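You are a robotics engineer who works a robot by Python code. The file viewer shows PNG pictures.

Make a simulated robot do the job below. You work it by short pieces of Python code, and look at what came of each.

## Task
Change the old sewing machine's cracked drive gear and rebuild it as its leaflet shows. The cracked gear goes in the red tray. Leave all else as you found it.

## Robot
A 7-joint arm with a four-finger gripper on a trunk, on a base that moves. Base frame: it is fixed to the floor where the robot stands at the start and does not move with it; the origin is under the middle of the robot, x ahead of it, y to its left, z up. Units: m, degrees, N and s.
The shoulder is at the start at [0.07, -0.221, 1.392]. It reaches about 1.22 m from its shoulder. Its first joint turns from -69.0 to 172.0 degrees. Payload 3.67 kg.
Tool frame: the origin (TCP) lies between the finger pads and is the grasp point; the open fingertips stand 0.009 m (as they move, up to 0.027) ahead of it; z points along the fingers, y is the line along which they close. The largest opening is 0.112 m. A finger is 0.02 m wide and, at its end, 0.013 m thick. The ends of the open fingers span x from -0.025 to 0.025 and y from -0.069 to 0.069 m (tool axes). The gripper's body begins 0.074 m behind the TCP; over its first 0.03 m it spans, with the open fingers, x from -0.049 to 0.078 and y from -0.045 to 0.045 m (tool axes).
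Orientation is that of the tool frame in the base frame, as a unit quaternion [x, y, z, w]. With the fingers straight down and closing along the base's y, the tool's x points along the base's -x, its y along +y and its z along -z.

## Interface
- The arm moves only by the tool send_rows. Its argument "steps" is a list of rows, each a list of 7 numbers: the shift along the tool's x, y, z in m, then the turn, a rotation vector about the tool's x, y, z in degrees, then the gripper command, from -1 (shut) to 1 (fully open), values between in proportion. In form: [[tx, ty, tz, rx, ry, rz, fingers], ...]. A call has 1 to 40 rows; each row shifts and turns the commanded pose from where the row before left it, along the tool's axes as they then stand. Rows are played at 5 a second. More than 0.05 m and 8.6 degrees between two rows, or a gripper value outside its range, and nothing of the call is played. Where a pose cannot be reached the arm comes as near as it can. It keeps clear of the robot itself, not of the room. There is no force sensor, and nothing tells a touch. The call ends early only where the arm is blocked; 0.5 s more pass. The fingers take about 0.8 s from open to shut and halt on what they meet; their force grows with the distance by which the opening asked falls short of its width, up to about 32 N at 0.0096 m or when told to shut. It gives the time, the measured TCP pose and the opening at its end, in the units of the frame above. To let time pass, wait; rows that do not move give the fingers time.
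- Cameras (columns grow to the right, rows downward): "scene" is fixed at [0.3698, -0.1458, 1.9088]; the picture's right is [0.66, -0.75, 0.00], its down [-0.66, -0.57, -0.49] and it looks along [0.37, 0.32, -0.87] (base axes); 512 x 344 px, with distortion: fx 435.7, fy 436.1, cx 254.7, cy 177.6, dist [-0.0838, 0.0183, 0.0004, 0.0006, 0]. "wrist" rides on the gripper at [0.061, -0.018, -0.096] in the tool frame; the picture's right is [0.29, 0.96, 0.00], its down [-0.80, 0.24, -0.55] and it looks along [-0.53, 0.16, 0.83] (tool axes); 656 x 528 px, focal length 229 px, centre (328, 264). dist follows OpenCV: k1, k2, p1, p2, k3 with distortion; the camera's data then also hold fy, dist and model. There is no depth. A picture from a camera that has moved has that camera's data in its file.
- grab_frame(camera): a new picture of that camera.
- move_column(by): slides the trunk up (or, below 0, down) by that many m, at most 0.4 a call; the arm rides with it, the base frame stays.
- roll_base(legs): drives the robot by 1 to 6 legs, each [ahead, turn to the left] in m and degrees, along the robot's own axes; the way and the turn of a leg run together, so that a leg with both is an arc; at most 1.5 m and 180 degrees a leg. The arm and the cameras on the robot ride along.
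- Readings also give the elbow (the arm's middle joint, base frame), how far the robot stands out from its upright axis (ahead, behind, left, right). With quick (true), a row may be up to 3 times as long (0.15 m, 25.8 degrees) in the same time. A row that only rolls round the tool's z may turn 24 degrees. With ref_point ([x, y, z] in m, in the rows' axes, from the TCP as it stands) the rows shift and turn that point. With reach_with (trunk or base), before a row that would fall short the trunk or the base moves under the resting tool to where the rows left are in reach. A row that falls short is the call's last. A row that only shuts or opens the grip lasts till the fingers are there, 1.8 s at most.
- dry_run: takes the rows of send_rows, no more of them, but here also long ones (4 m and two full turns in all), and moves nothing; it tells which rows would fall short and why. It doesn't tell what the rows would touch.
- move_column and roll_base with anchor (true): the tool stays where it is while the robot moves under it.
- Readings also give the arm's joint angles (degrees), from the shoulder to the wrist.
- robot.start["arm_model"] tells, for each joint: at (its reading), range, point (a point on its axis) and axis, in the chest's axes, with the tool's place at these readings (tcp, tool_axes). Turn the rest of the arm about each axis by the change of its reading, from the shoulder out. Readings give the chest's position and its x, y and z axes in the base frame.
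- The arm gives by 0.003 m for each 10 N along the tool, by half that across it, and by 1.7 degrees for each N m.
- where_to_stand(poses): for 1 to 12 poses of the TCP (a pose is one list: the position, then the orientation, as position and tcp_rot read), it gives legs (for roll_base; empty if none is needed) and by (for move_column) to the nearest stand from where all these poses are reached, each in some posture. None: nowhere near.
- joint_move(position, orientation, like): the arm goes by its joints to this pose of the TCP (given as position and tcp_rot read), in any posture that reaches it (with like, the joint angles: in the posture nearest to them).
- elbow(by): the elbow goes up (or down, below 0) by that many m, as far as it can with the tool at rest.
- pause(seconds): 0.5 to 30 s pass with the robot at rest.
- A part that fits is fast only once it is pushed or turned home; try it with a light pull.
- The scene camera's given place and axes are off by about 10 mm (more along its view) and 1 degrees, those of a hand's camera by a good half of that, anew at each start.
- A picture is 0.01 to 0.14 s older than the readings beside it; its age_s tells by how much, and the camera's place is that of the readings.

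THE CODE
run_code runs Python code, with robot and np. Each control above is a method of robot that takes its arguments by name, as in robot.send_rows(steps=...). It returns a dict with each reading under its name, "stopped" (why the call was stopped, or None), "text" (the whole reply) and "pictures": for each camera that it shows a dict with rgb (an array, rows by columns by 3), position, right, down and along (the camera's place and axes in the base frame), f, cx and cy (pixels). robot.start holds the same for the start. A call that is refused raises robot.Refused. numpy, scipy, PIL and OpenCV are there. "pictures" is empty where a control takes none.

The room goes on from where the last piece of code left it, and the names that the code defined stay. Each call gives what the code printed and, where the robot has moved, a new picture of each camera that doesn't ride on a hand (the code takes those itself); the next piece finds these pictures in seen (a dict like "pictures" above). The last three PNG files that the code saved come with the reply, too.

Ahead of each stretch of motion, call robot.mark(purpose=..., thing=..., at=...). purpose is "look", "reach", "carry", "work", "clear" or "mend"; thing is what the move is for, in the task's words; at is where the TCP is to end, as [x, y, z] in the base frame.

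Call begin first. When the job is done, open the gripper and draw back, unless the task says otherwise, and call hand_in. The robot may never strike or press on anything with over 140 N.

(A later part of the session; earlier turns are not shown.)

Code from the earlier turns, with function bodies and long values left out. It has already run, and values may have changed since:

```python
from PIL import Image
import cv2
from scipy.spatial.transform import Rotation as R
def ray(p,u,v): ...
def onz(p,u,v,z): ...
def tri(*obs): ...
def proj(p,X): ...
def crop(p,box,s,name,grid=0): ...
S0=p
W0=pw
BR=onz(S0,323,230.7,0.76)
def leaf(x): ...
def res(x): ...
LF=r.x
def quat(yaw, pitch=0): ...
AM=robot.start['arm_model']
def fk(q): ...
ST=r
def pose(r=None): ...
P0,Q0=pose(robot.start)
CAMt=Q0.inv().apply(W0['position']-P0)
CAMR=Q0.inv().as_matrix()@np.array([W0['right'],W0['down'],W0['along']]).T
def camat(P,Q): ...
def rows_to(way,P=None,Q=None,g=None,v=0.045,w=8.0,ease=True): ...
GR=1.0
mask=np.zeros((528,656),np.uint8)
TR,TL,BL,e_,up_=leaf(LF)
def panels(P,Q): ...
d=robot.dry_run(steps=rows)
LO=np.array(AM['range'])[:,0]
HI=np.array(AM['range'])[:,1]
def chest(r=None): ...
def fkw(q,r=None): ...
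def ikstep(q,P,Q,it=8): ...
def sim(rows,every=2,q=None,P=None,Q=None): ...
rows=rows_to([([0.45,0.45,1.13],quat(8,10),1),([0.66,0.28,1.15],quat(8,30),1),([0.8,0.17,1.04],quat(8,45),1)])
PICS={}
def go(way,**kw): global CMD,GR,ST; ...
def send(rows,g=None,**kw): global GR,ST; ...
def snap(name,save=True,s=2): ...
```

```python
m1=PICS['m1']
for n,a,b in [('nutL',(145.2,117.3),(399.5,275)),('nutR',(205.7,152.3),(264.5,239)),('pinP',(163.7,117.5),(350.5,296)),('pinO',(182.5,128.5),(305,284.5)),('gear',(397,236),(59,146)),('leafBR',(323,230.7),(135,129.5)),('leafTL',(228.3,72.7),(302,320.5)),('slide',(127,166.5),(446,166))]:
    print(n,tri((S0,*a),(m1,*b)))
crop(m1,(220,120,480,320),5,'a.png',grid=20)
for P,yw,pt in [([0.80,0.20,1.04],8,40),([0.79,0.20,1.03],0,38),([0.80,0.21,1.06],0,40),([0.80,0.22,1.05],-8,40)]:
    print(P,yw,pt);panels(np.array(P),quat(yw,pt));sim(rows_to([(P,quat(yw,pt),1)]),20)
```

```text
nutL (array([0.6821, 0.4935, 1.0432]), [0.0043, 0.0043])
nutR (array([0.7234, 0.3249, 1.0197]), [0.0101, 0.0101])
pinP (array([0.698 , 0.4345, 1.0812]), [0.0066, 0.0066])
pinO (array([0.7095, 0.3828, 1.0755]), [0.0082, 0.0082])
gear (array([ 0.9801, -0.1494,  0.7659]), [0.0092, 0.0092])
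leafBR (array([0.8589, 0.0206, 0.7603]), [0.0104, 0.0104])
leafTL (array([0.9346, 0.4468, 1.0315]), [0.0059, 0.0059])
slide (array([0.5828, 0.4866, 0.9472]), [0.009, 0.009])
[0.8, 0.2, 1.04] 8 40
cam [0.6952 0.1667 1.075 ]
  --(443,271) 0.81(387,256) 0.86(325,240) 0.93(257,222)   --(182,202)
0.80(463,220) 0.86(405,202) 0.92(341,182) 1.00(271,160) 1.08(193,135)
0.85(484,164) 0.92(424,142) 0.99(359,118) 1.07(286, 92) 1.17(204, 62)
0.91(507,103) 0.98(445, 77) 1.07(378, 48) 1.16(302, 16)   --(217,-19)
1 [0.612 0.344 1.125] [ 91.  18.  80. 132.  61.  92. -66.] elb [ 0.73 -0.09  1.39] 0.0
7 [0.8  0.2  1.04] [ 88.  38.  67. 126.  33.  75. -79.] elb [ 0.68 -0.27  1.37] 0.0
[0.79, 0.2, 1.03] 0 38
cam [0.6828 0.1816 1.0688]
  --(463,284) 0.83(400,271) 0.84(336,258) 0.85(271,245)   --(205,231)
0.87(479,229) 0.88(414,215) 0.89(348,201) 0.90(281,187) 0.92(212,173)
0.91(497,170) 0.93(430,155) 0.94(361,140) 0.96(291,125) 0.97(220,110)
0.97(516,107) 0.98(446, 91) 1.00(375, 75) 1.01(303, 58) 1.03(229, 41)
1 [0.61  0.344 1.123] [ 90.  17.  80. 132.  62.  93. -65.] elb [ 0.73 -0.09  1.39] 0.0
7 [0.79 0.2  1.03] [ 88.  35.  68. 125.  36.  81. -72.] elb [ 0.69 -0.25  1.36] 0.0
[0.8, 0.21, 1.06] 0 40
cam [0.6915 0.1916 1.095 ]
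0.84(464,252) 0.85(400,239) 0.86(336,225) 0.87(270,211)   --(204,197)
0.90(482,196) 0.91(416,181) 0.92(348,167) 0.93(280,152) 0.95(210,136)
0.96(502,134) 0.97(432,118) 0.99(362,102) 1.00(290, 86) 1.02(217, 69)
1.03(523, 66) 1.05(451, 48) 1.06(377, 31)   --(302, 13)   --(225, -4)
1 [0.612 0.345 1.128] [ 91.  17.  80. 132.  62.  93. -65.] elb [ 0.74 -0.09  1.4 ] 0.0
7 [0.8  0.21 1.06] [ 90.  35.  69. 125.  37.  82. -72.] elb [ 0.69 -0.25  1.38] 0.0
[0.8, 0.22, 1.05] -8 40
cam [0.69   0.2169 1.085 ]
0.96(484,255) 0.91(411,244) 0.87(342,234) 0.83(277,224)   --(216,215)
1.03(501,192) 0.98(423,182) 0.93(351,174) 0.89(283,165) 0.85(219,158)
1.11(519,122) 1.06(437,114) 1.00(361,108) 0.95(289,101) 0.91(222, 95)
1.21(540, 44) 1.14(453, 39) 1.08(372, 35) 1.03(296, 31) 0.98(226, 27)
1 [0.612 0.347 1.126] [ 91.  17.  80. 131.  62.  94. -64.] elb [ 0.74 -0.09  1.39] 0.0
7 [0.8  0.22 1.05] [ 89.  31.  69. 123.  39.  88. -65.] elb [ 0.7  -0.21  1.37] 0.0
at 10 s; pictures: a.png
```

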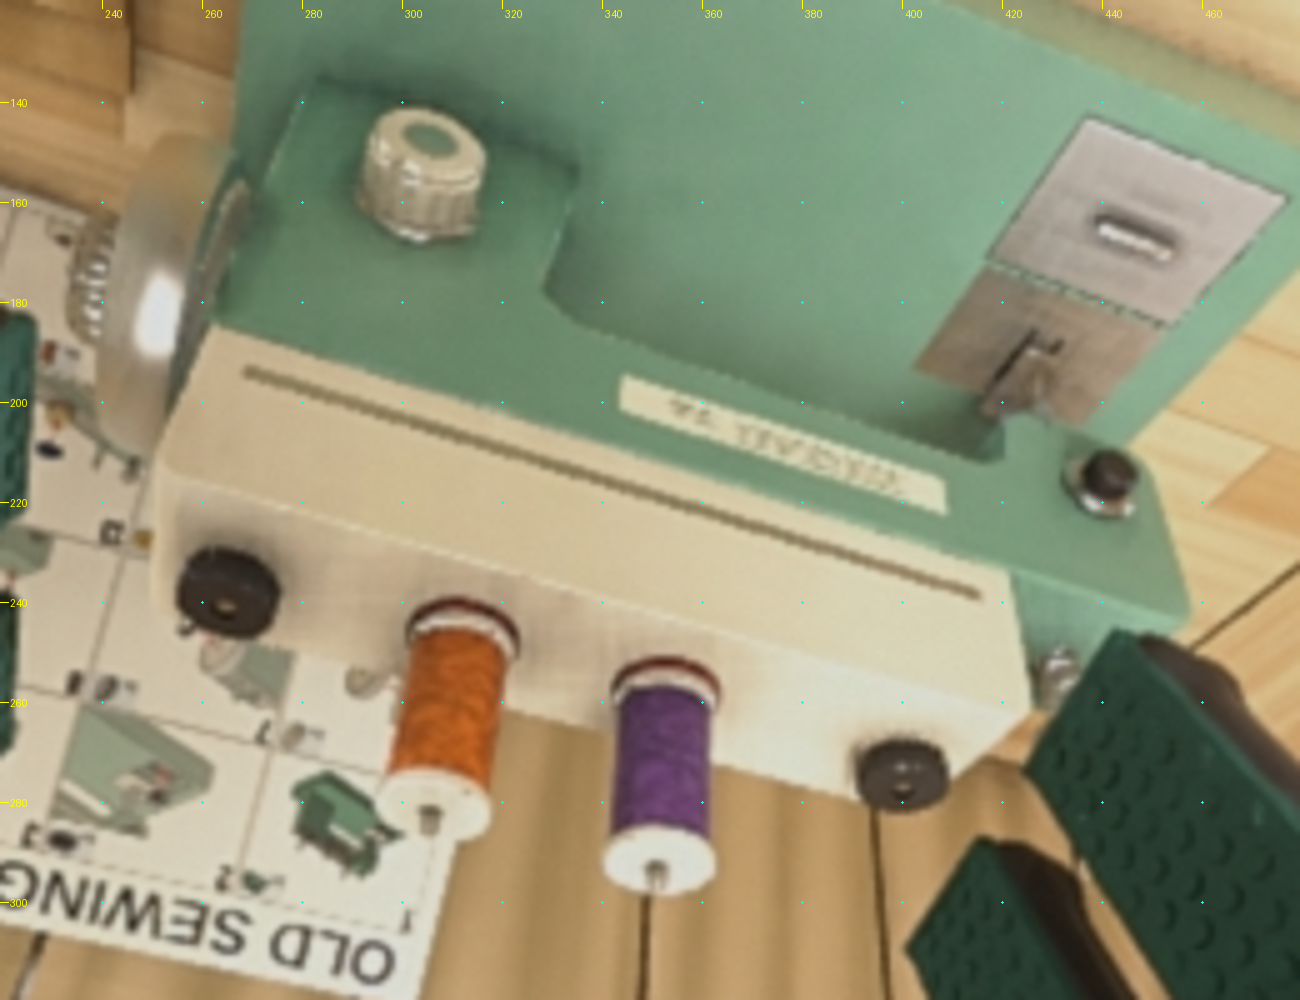

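```python
nL=np.array([-0.877,-0.122,0.465])
for P,yw,pt in [([0.85,0.19,0.99],-5,35),([0.86,0.2,1.0],-8,32),([0.85,0.18,0.98],0,38),([0.86,0.2,0.99],-10,30)]:
    print(P,yw,pt,nL@(np.array(P)-BR));panels(np.array(P),quat(yw,pt));sim(rows_to([(P,quat(yw,pt),1)]),20)
```

```text
[0.85, 0.19, 0.99] -5 35 0.08467317351824426
cam [0.7438 0.1808 1.0344]
  --(549,316)   --(456,301) 1.14(366,286) 1.11(279,272)   --(195,259)
1.27(569,238) 1.23(472,224) 1.20(379,210) 1.16(289,197)   --(202,184)
1.34(590,154) 1.30(490,141) 1.26(393,129) 1.22(300,117) 1.19(210,105)
1.41(613, 65) 1.36(508, 53) 1.32(408, 42) 1.28(311, 31) 1.25(219, 21)
1 [0.614 0.346 1.12 ] [ 90.  17.  80. 131.  62.  92. -65.] elb [ 0.73 -0.09  1.39] 0.0
8 [0.85 0.19 0.99] [ 85.  35.  69. 115.  39.  77. -74.] elb [ 0.69 -0.25  1.34] 0.0
[0.86, 0.2, 1.0] -8 32 0.07933317351824426
cam [0.7559 0.196  1.0498]
1.34(563,300)   --(459,287) 1.20(363,274) 1.13(273,263)   --(190,252)
1.37(577,215) 1.29(471,205) 1.22(373,195) 1.16(282,186)   --(197,178)
1.40(591,127) 1.32(483,120) 1.25(384,113) 1.18(291,107) 1.12(204,102)
1.44(607, 36) 1.35(496, 33) 1.28(394, 29) 1.21(300, 26) 1.14(212, 24)
1 [0.615 0.347 1.121] [ 90.  17.  80. 131.  63.  93. -65.] elb [ 0.73 -0.09  1.39] 0.0
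8 [0.86 0.2  1.  ] [ 85.  33.  71. 113.  45.  78. -75.] elb [ 0.69 -0.24  1.35] 0.0
[0.85, 0.18, 0.98] 0 38 0.08124317351824425
cam [0.7428 0.1616 1.0188]
  --(535,328)   --(452,311) 1.12(367,295) 1.14(280,277)   --(190,260)
1.16(560,256) 1.18(474,238) 1.20(384,219) 1.23(293,200)   --(199,181)
1.25(589,177) 1.27(498,157) 1.30(404,136) 1.33(308,115) 1.35(209, 93)
1.35(620, 90) 1.38(524, 67) 1.41(426, 44) 1.44(325, 20)   --(221, -3)
1 [0.61  0.347 1.121] [ 90.  17.  80. 131.  62.  92. -65.] elb [ 0.74 -0.09  1.39] 0.0
9 [0.85 0.18 0.98] [ 85.  37.  66. 116.  33.  73. -76.] elb [ 0.68 -0.26  1.34] 0.0
[0.86, 0.2, 0.99] -10 30 0.07468317351824426
cam [0.7576 0.1994 1.0433]
1.44(577,312)   --(465,299) 1.23(365,288) 1.15(273,278)   --(189,269)
1.44(587,222) 1.33(474,214) 1.24(373,207) 1.15(281,201)   --(197,195)
1.45(596,132) 1.34(483,129) 1.24(381,126) 1.16(288,123) 1.08(204,121)
1.45(606, 42) 1.34(492, 43) 1.25(389, 44) 1.16(296, 45) 1.08(211, 46)
1 [0.615 0.347 1.12 ] [ 90.  17.  80. 130.  63.  92. -65.] elb [ 0.73 -0.09  1.39] 0.0
8 [0.86 0.2  0.99] [ 85.  33.  71. 111.  47.  78. -74.] elb [ 0.69 -0.23  1.34] 0.0
at 10 s; pictures: none, as the robot has not moved
```

```python
robot.mark(purpose="look",thing="leaflet",at=[0.85,0.19,0.99])
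go([([0.68,0.26,1.13],quat(3,28),1),([0.77,0.2,1.08],quat(-2,33),1),([0.85,0.19,0.99],quat(-5,35),1,0.035)])
l1=snap('l1')
def rect(p,name,s=3500,box=(0,0,1,1)):
    Wd,H=LF[2]+0.04,LF[3]+0.04
    O=TL+e_*0.02+up_*0.02
    cs=[O-e_*Wd*a-up_*H*b for a,b in [(box[0],box[1]),(box[2],box[1]),(box[2],box[3]),(box[0],box[3])]]
    w,h=int(Wd*(box[2]-box[0])*s),int(H*(box[3]-box[1])*s)
    M=cv2.getPerspectiveTransform(np.float32([(0,0),(w,0),(w,h),(0,h)]),np.float32([proj(p,c) for c in cs]))
    Image.fromarray(cv2.warpPerspective(p['rgb'],M,(w,h),flags=cv2.INTER_CUBIC|cv2.WARP_INVERSE_MAP)).save(name)
rect(l1,'a.png')
```

```text
STOPPED stopped in row 8: the arm was blocked; the commanded pose is now the measured one
t 11.6 P [0.7591 0.2099 1.0885] ypr [ -1.1 -32.    0.1] w 0.1121 q [91.8, 35.7, 73.9, 128.9, 50.1, 85.3, -73.7] elb [0.6884, -0.2546, 1.3874] chestz 1.3822
at 12 s; pictures: scene, w.png, a.png
```

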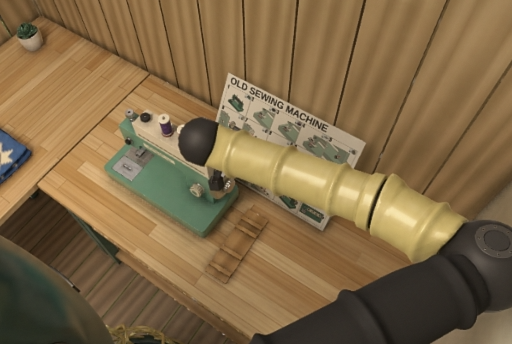

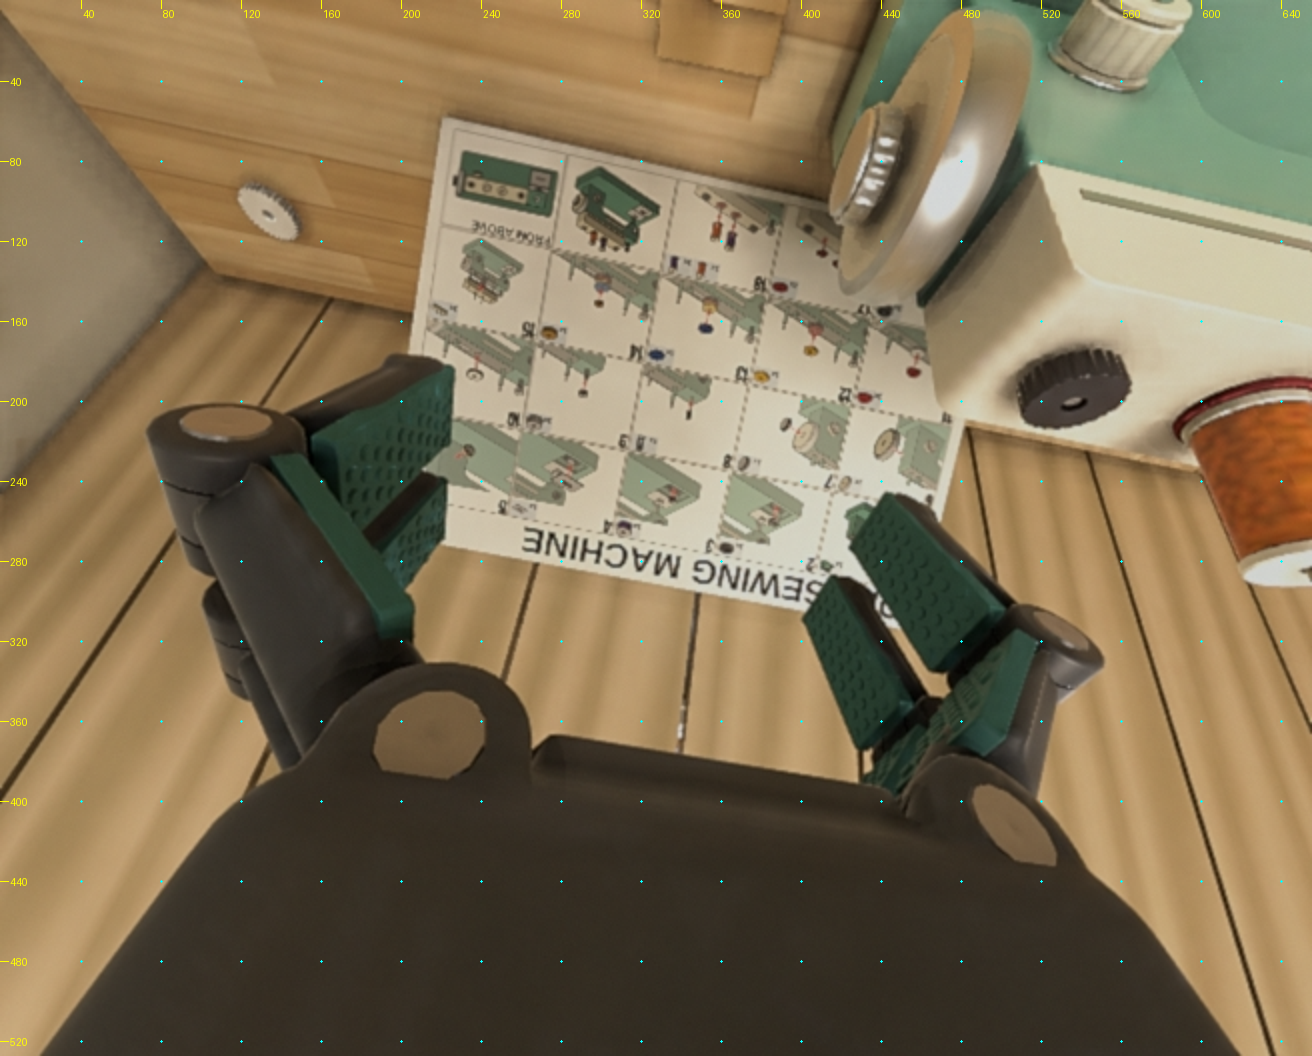

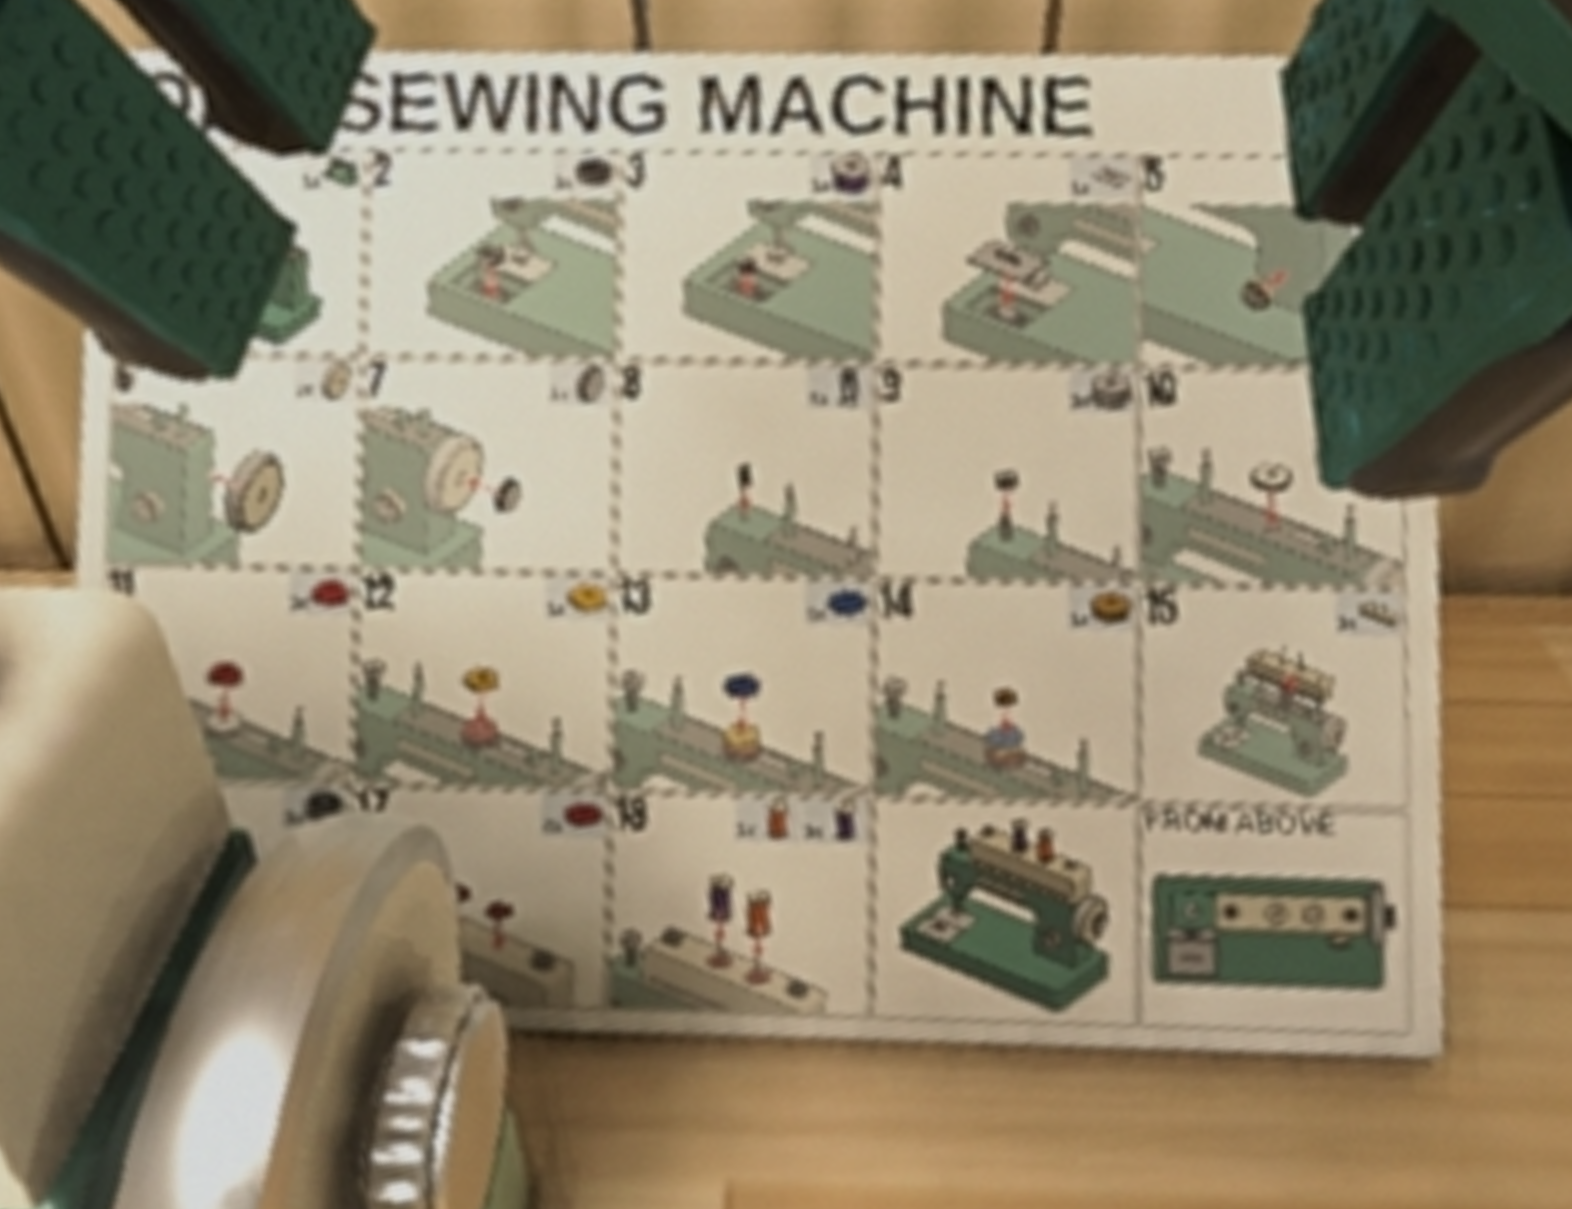

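```python
crop(l1,(480,140,656,310),7,'a.png',grid=10)
crop(l1,(90,70,180,140),10,'b.png',grid=10)
crop(m1,(240,215,430,310),8,'c.png',grid=10)
def toolplane(u,v,x=0.025):
    d=CAMR@np.array([(u-328)/229.2,(v-264)/229.2,1]);return CAMt+d*(x-CAMt[0])/d[0]
for n,(u,v) in dict(tipin=(226,183),tipout=(197,177),padbase=(155,214),knuck=(112,211),knout=(73,213),tipinR=(447,245),kR=(530,315),koutR=(550,329),baseL=(214,366),baseR=(505,411)).items(): print(n,toolplane(u,v))
```

```text
tipin [ 0.025  -0.0515  0.0009]
tipout [ 0.025  -0.0617 -0.0017]
padbase [ 0.025  -0.0565 -0.0373]
knuck [ 0.025  -0.0644 -0.041 ]
knout [ 0.025  -0.069  -0.0459]
tipinR [0.025  0.054  0.0029]
kR [ 0.025   0.0647 -0.041 ]
koutR [ 0.025   0.0679 -0.0463]
baseL [ 0.025  -0.0256 -0.0762]
baseR [ 0.025   0.0274 -0.0759]
at 12 s; pictures: a.png, b.png, c.png
```

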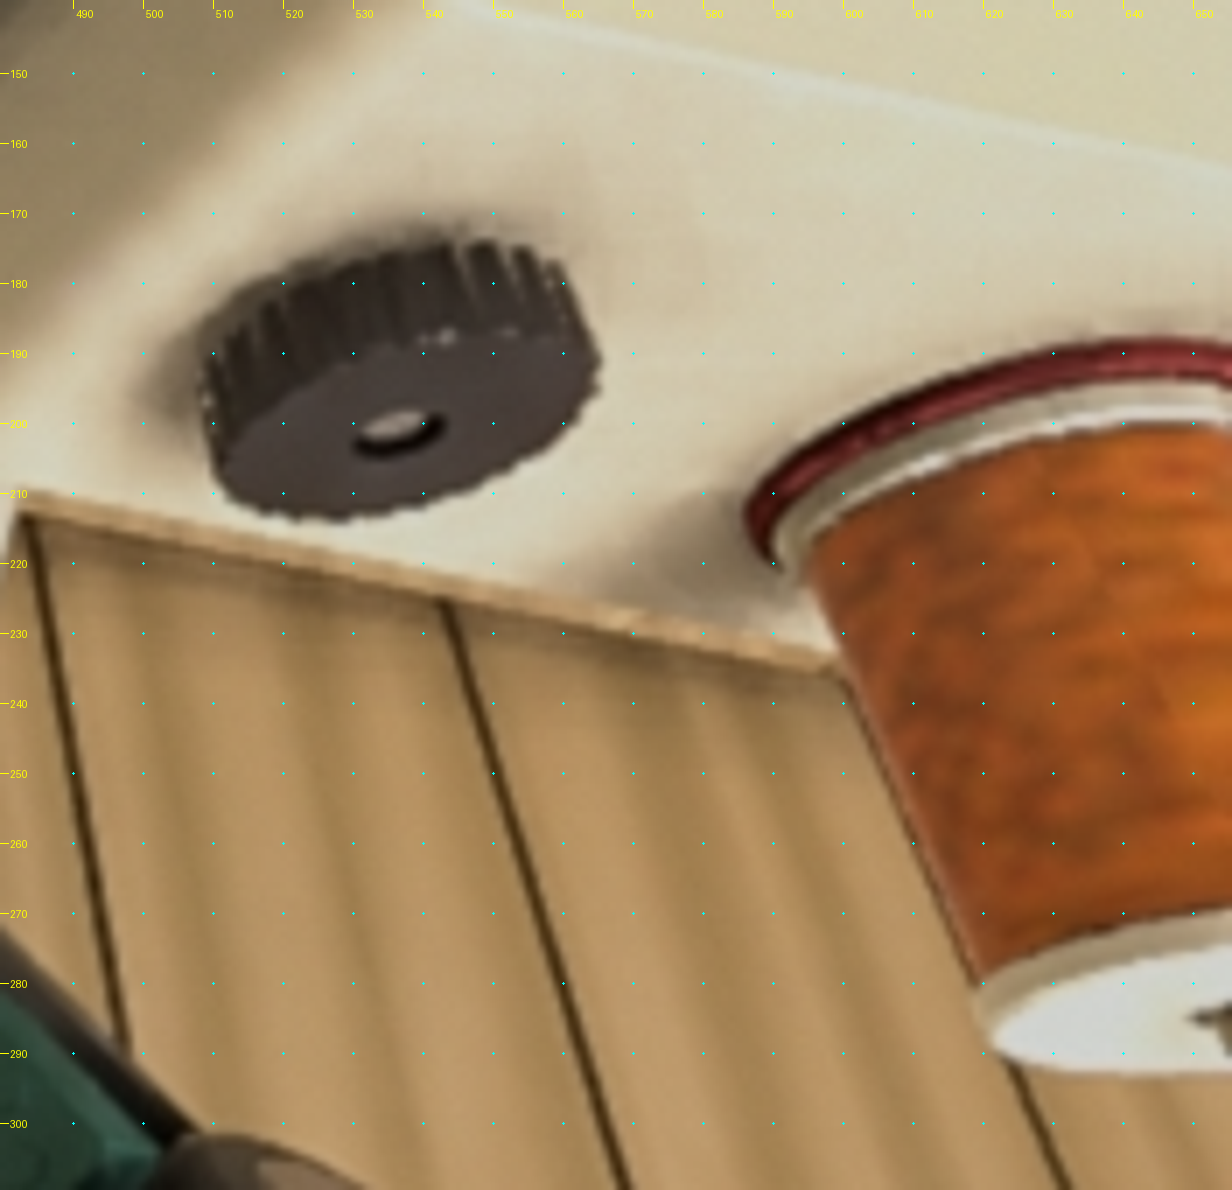

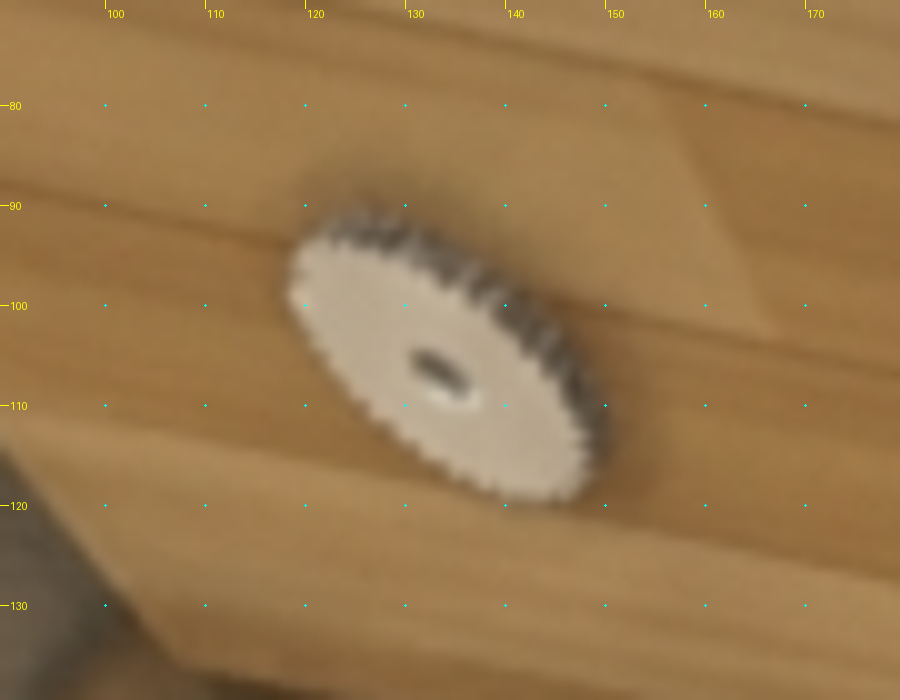

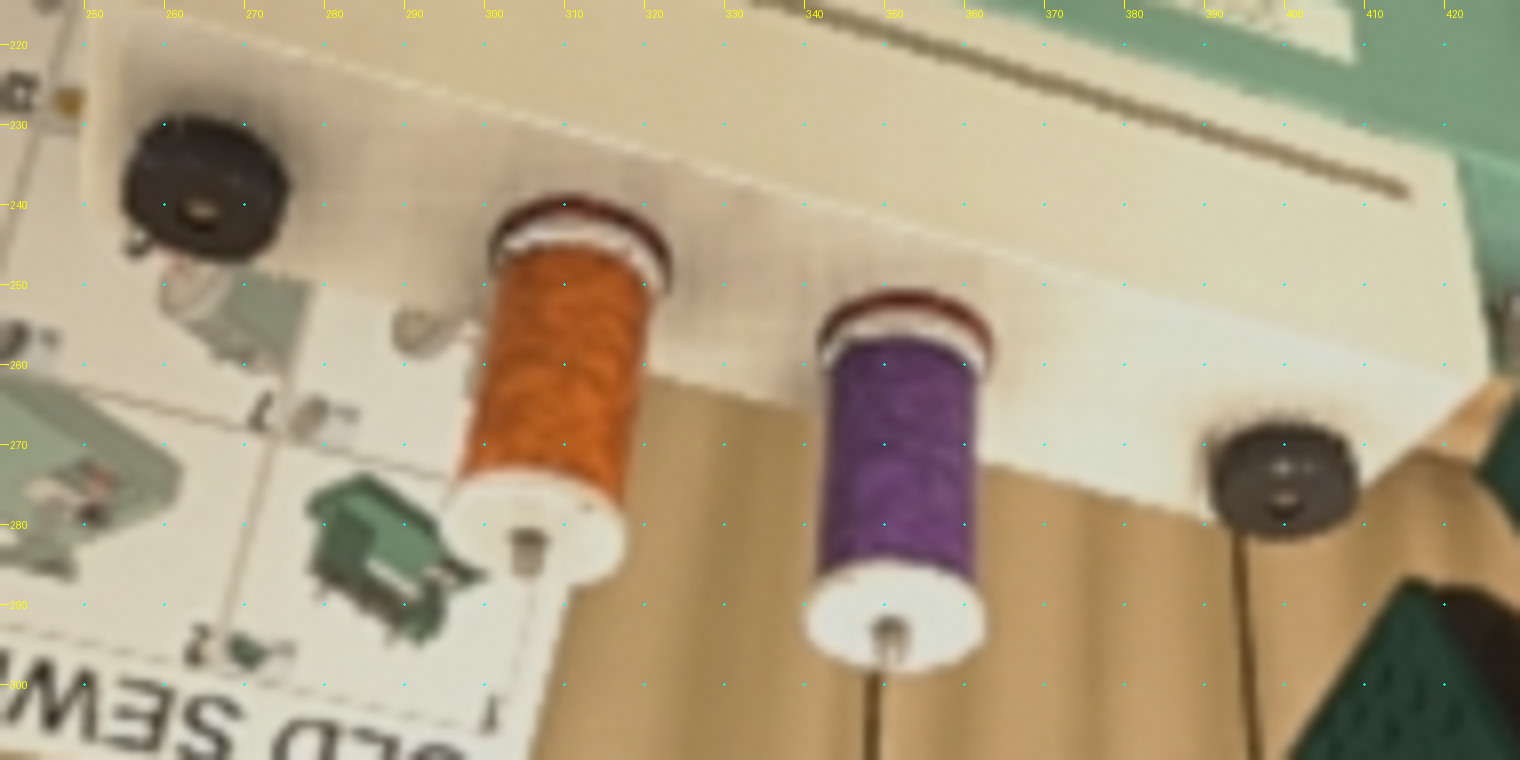

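```python
import time
print('nutR',tri((m1,264.5,241),(l1,537,201)))
print('gear',tri((m1,59,146),(l1,133.3,106.5),(W0,112.5,391)))
print('leafBR',tri((m1,135,129.5),(l1,222,58)))
print('covercorner',tri((m1,263,184.5),(l1,519,79.5)))
N=np.array([np.cos(np.radians(8)),np.sin(np.radians(8)),0]);E=np.array([-N[1],N[0],0]);Z=np.array([0,0,1.])
def setbase(x,y,h,z=1.39):
    global ST
    ST=dict(ST);ST['chest position']=[x,y,z];ST['chest axes']=R.from_euler('z',h,degrees=True).as_matrix().T.tolist()
keep=ST
hov=np.array([0.715,0.385,1.14])
q=sim(rows_to([([0.72,0.27,1.16],quat(-20,15),1),(hov,quat(-82),1)]),6)
x,y,h=0.1238,0.1821,6.2
for a,t in [(0,92),(0.18,0),(0,-55)]:
    for k in range(10):
        h+=t/10;x+=a/10*np.cos(np.radians(h));y+=a/10*np.sin(np.radians(h));setbase(x,y,h)
        q,e=ikstep(q,hov,quat(-82))
        if k%5==4: print(round(x,3),round(y,3),round(h),q.round(),fkw(q)[2][3].round(2),round(e,3))
print('shoulder',fkw(q)[2][1],fkw(q)[2][1]@E)
for nm,w in dict(right=[([0.72,0.05,1.1],quat(-82),1),([0.72,0.0,0.79],quat(-82),1)],tray=[([0.68,0.1,1.1],quat(-82),1),([0.66,-0.18,0.8],quat(-82),1),([0.97,-0.15,0.86],quat(-82),1),([0.97,-0.15,0.79],quat(-82),1)],strip=[([0.54,0.4,1.1],quat(-82),1),([0.53,0.4,0.79],quat(-82),1),([0.5,0.7,0.79],quat(-82),1)]).items():
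    print(nm);sim(rows_to(w,P=hov,Q=quat(-82)),5,q,hov,quat(-82))
ST=keep
```

```text
nutR (array([0.7407, 0.333 , 1.0194]), [0.0008, 0.0008])
gear (array([ 0.9886, -0.146 ,  0.7696]), [0.0006, 0.0006, 0.0007])
leafBR (array([0.8612, 0.0314, 0.7726]), [0.001, 0.001])
covercorner (array([0.7152, 0.307 , 0.9479]), [0.0005, 0.0005])
1 [0.749 0.225 1.106] [ 92.  34.  77. 128.  58.  88. -71.] elb [ 0.7  -0.24  1.39] 0.0
7 [0.718 0.313 1.152] [ 90.  23.  88. 116.  82.  95. -38.] elb [ 0.73 -0.15  1.38] 0.0
12 [0.715 0.385 1.14 ] [ 86.  18.  92. 108.  86.  92.  -1.] elb [ 0.73 -0.1   1.35] 0.0
0.124 0.182 52 [ 83.  77.  94. 133.  87.  89.  10.] [ 0.83 -0.08  1.37] 0.0
0.124 0.182 98 [-67. 134.  96. 144. 100. -80. -11.] [0.68 0.65 1.52] 0.147
0.111 0.271 98 [-67. 134.  90. 139.  91. -76.  -6.] [0.67 0.73 1.52] 0.079
0.098 0.36 98 [-66. 136.  86. 140.  88. -69.  -4.] [0.65 0.83 1.53] 0.0
0.098 0.36 71 [-67. 144. 105. 140.  98. -76. -23.] [0.77 0.59 1.54] 0.171
0.098 0.36 43 [ 33.  87. 144. 137.  86.  90.  -6.] [ 0.69 -0.1   1.37] 0.0
shoulder [0.3006 0.2466 1.3901] 0.20233446948480666
right
1 [0.716 0.343 1.135] [ 29.  97. 142. 138.  88.  80. -10.] elb [ 0.66 -0.13  1.44] 0.0
6 [0.719 0.134 1.11 ] [ 32. 126. 114. 137.  94.  50. -38.] elb [ 0.5  -0.17  1.64] 0.0
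11 [0.72  0.029 0.967] [ 31. 120.  94. 127.  82.  35. -42.] elb [ 0.54 -0.17  1.59] 0.0
15 [ 0.72 -0.    0.79] [ 30. 103.  82. 113.  65.  24. -29.] elb [ 0.62 -0.16  1.46] 0.0
tray
1 [0.71  0.344 1.134] [ 29.  97. 142. 139.  88.  80. -10.] elb [ 0.66 -0.13  1.44] 0.0
6 [0.685 0.141 1.106] [ 32. 128. 113. 141.  90.  48. -34.] elb [ 0.49 -0.17  1.65] 0.0
11 [ 0.672 -0.012  0.98 ] [ 32. 125.  87. 130.  80.  30. -45.] elb [ 0.5  -0.18  1.62] 0.0
16 [ 0.662 -0.152  0.83 ] [ 30. 112.  69. 110.  86.  10. -59.] elb [ 0.57 -0.18  1.52] 0.0
21 [ 0.815 -0.165  0.83 ] [ 43. 107.  72.  93. 112.  27. -85.] elb [ 0.58 -0.19  1.47] 0.0
26 [ 0.97  -0.15   0.825] [ 47.  96.  77.  72. 119.  41. -93.] elb [ 0.64 -0.15  1.4 ] 0.0
27 [ 0.97 -0.15  0.79] [ 47.  93.  74.  69. 123.  38. -95.] elb [ 0.66 -0.13  1.38] 0.0
strip
1 [0.68  0.388 1.132] [ 32.  86. 144. 141.  85.  90.  -2.] elb [ 0.69 -0.09  1.36] 0.0
6 [0.539 0.4   1.056] [ 29.  69. 135. 141.  77.  98.   9.] elb [ 0.72 -0.02  1.22] 0.083
11 [0.531 0.4   0.834] [ 11.  67. 122. 137.  40.  80.  11.] elb [ 0.66 -0.05  1.16] 0.0
16 [0.513 0.571 0.79 ] [ 20.  43. 119. 123.  38.  92.  10.] elb [0.64 0.11 1.02] 0.0
19 [0.5  0.7  0.79] [ 27.  30. 118. 112.  38.  97.  10.] elb [0.62 0.24 0.98] 0.0
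at 12 s; pictures: none, as the robot has not moved
```

```python
robot.mark(purpose="mend",thing="stand clear of the wall",at=[0.515,0.77,1.09])
r=robot.roll_base(legs=[[-0.16,8],[0,55],[0.205,0],[0,-23]])
print(r['text']);ST=r
print('shoulder',fkw(ST['joint angles'])[2][1],fkw(ST['joint angles'])[2][1]@E)
snap('m2');
```

```text
clock: 18.0
position: [0.5105, 0.7728, 1.0882]
tcp_rot: [-0.318, 0.907, 0.092, 0.26]
gripper_width: 0.1121
joint angles: [92.0, 35.6, 73.8, 128.9, 50.1, 85.2, -73.6]
elbow: [0.7521, 0.371, 1.3879]
trunk travel left (down, up): [-0.83, 0.01]
robot x, y, heading: [0.0397, 0.3418, 45.9]
stands out: [0.669, 0.28, 0.3, 0.581]
chest position: [0.0395, 0.3469, 1.3818]
chest axes: [[0.6947, 0.7193, -0.0007], [-0.7193, 0.6947, -0.0003], [0.0003, 0.0007, 1.0]]
shoulder [0.2473 0.2432 1.3819] 0.20644445004010928
at 18 s; pictures: scene, w.png
```

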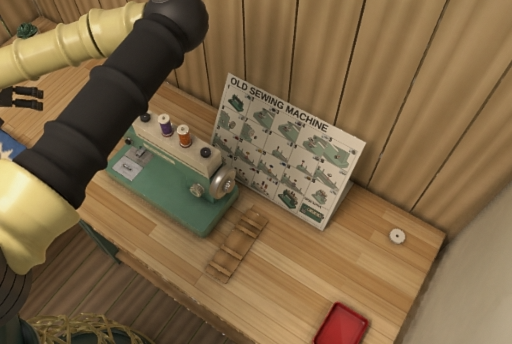

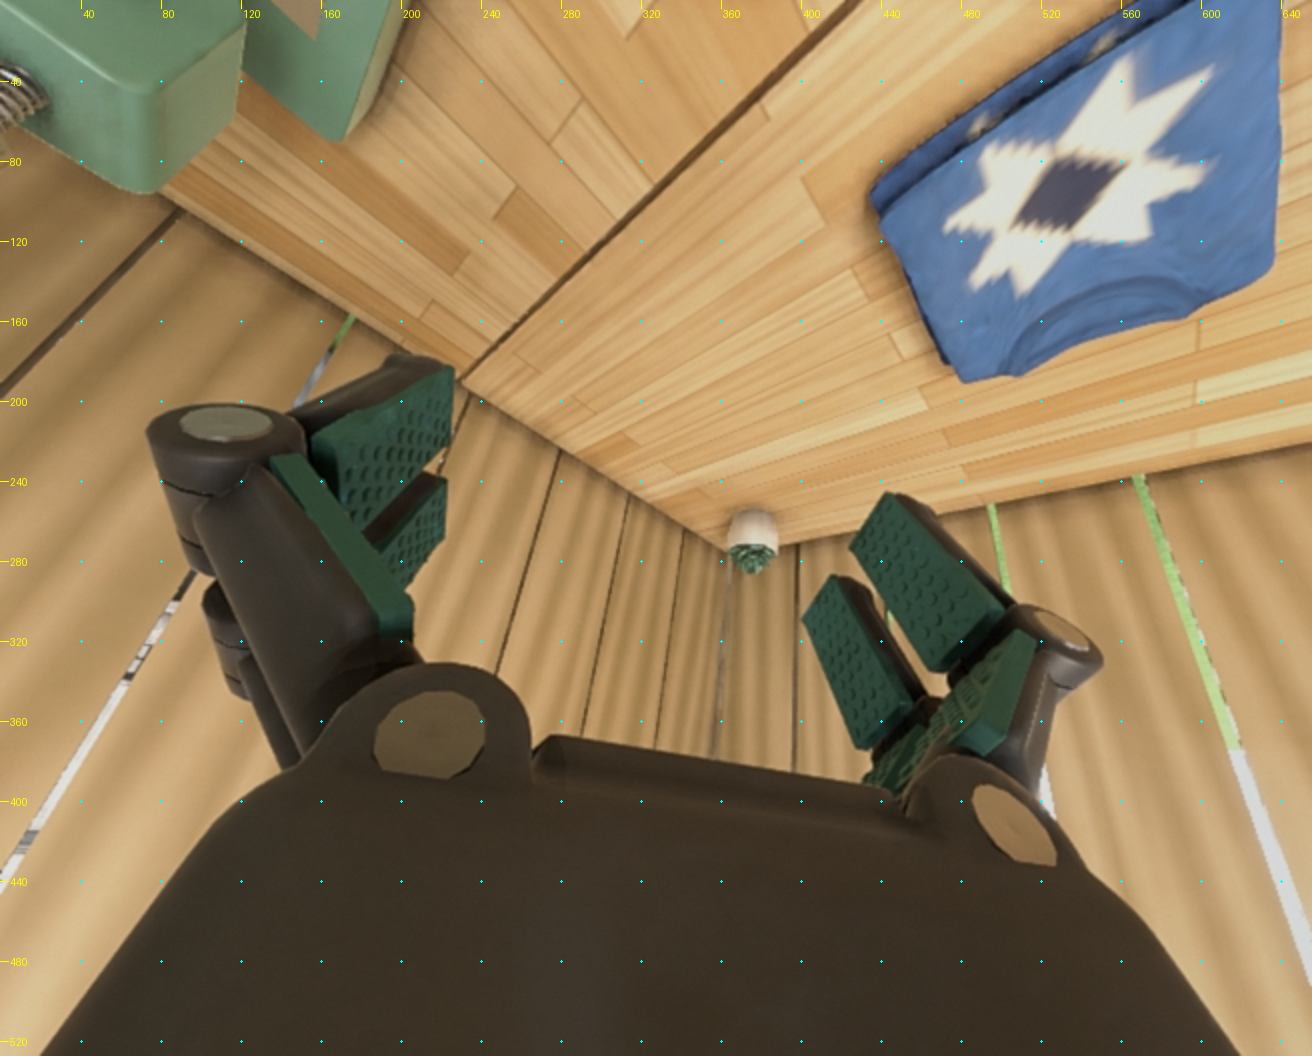

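```python
print(onz(m1,400,277.5,1.0194),onz(m1,351,291.5,1.06),onz(m1,305.5,281,1.06))
def G(w): return float(np.clip(-1+2*w/0.112,-1,1))
way=[([0.62,0.66,1.14],quat(-25,12),G(0.08)),([0.70,0.53,1.14],quat(-82),G(0.055))]
rows=rows_to(way);sim(rows,5);print(robot.dry_run(steps=rows)['text'])
robot.mark(purpose="reach",thing="purple spool",at=[0.723,0.452,1.06])
go(way);snap('m3');
```

```text
[0.7165 0.5278 1.0194] [0.728  0.4558 1.06  ] [0.7368 0.3957 1.06  ]
1 [0.523 0.76  1.094] [ 92.  37.  75. 129.  54.  87. -70.] elb [0.76 0.36 1.39] 0.0
6 [0.584 0.698 1.123] [ 91.  45.  82. 125.  71.  94. -49.] elb [0.77 0.29 1.39] 0.0
11 [0.64  0.628 1.14 ] [ 90.  56.  87. 123.  83.  95. -28.] elb [0.77 0.19 1.38] 0.0
16 [0.69  0.546 1.14 ] [ 89.  69.  89. 124.  88.  90.  -4.] elb [0.74 0.07 1.38] 0.0
17 [0.7  0.53 1.14] [ 88.  72.  89. 124.  88.  88.   0.] elb [0.73 0.05 1.38] 0.0
every row is in reach
t 22.6 P [0.699  0.5295 1.1431] ypr [-82.3   0.   -0.2] w 0.0545 q [92.3, 71.7, 85.4, 124.0, 89.4, 87.6, 0.4] elb [0.7324, 0.0493, 1.3841] chestz 1.3794
at 23 s; pictures: scene, w.png
```

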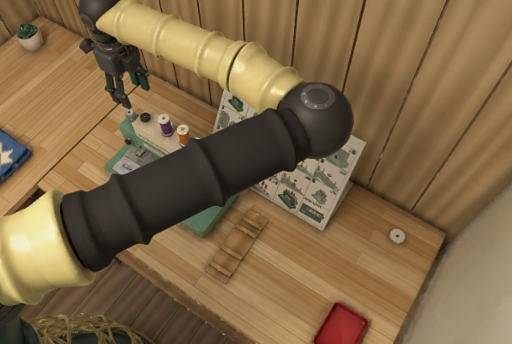

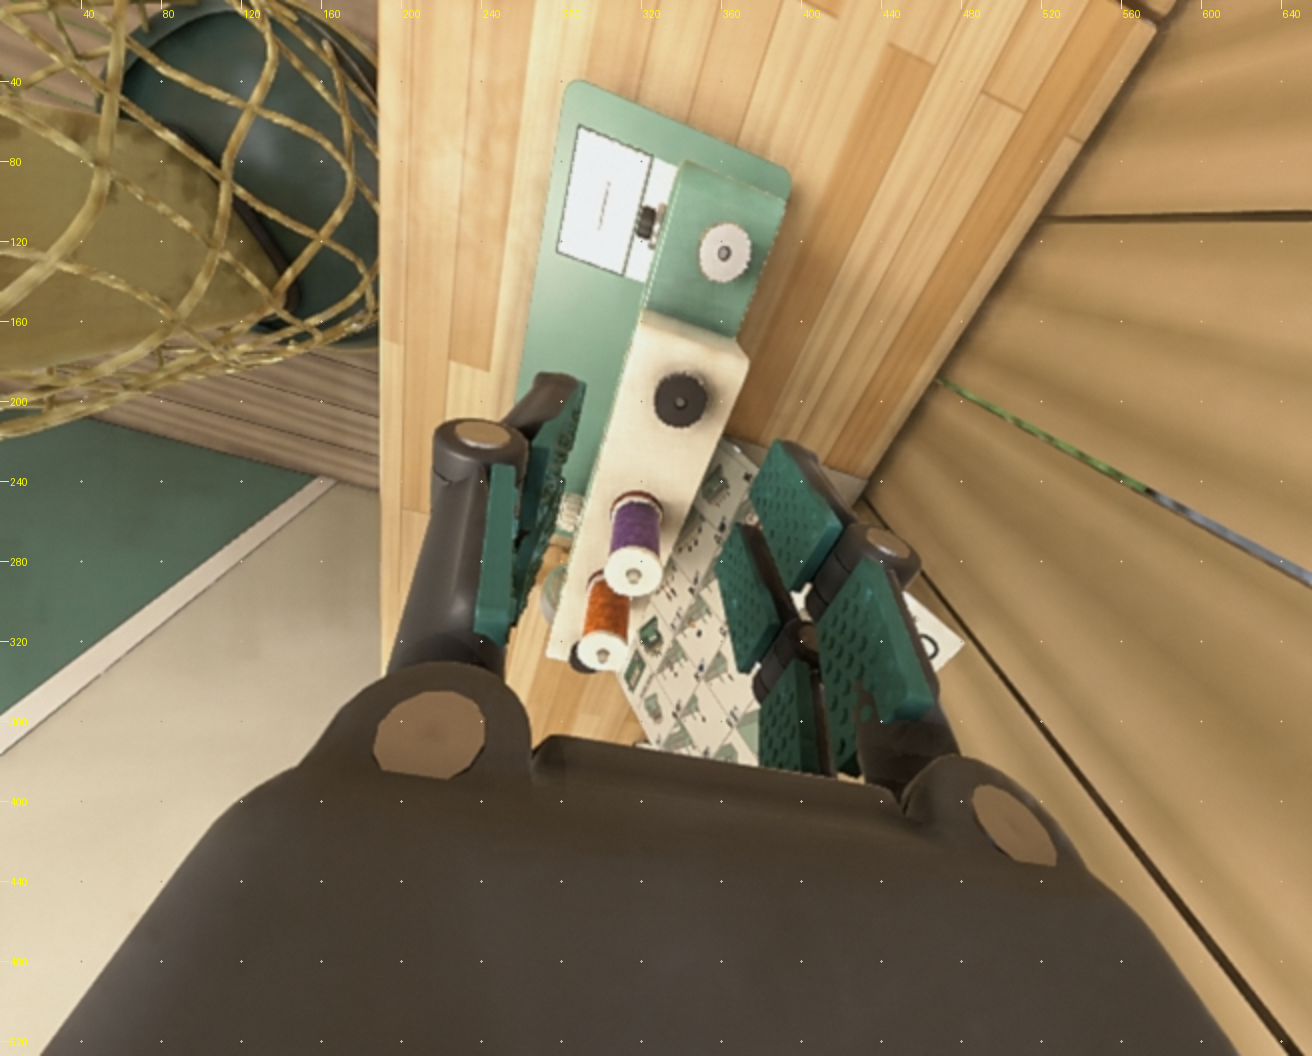

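```python
m3=PICS['m3'];m2=PICS['m2']
crop(m3,(260,170,400,345),8,'a.png',grid=10)
crop(m3,(265,30,405,175),7,'b.png',grid=10)
crop(m1,(390,130,500,230),9,'c.png',grid=10)
```

```text
at 23 s; pictures: a.png, b.png, c.png
```

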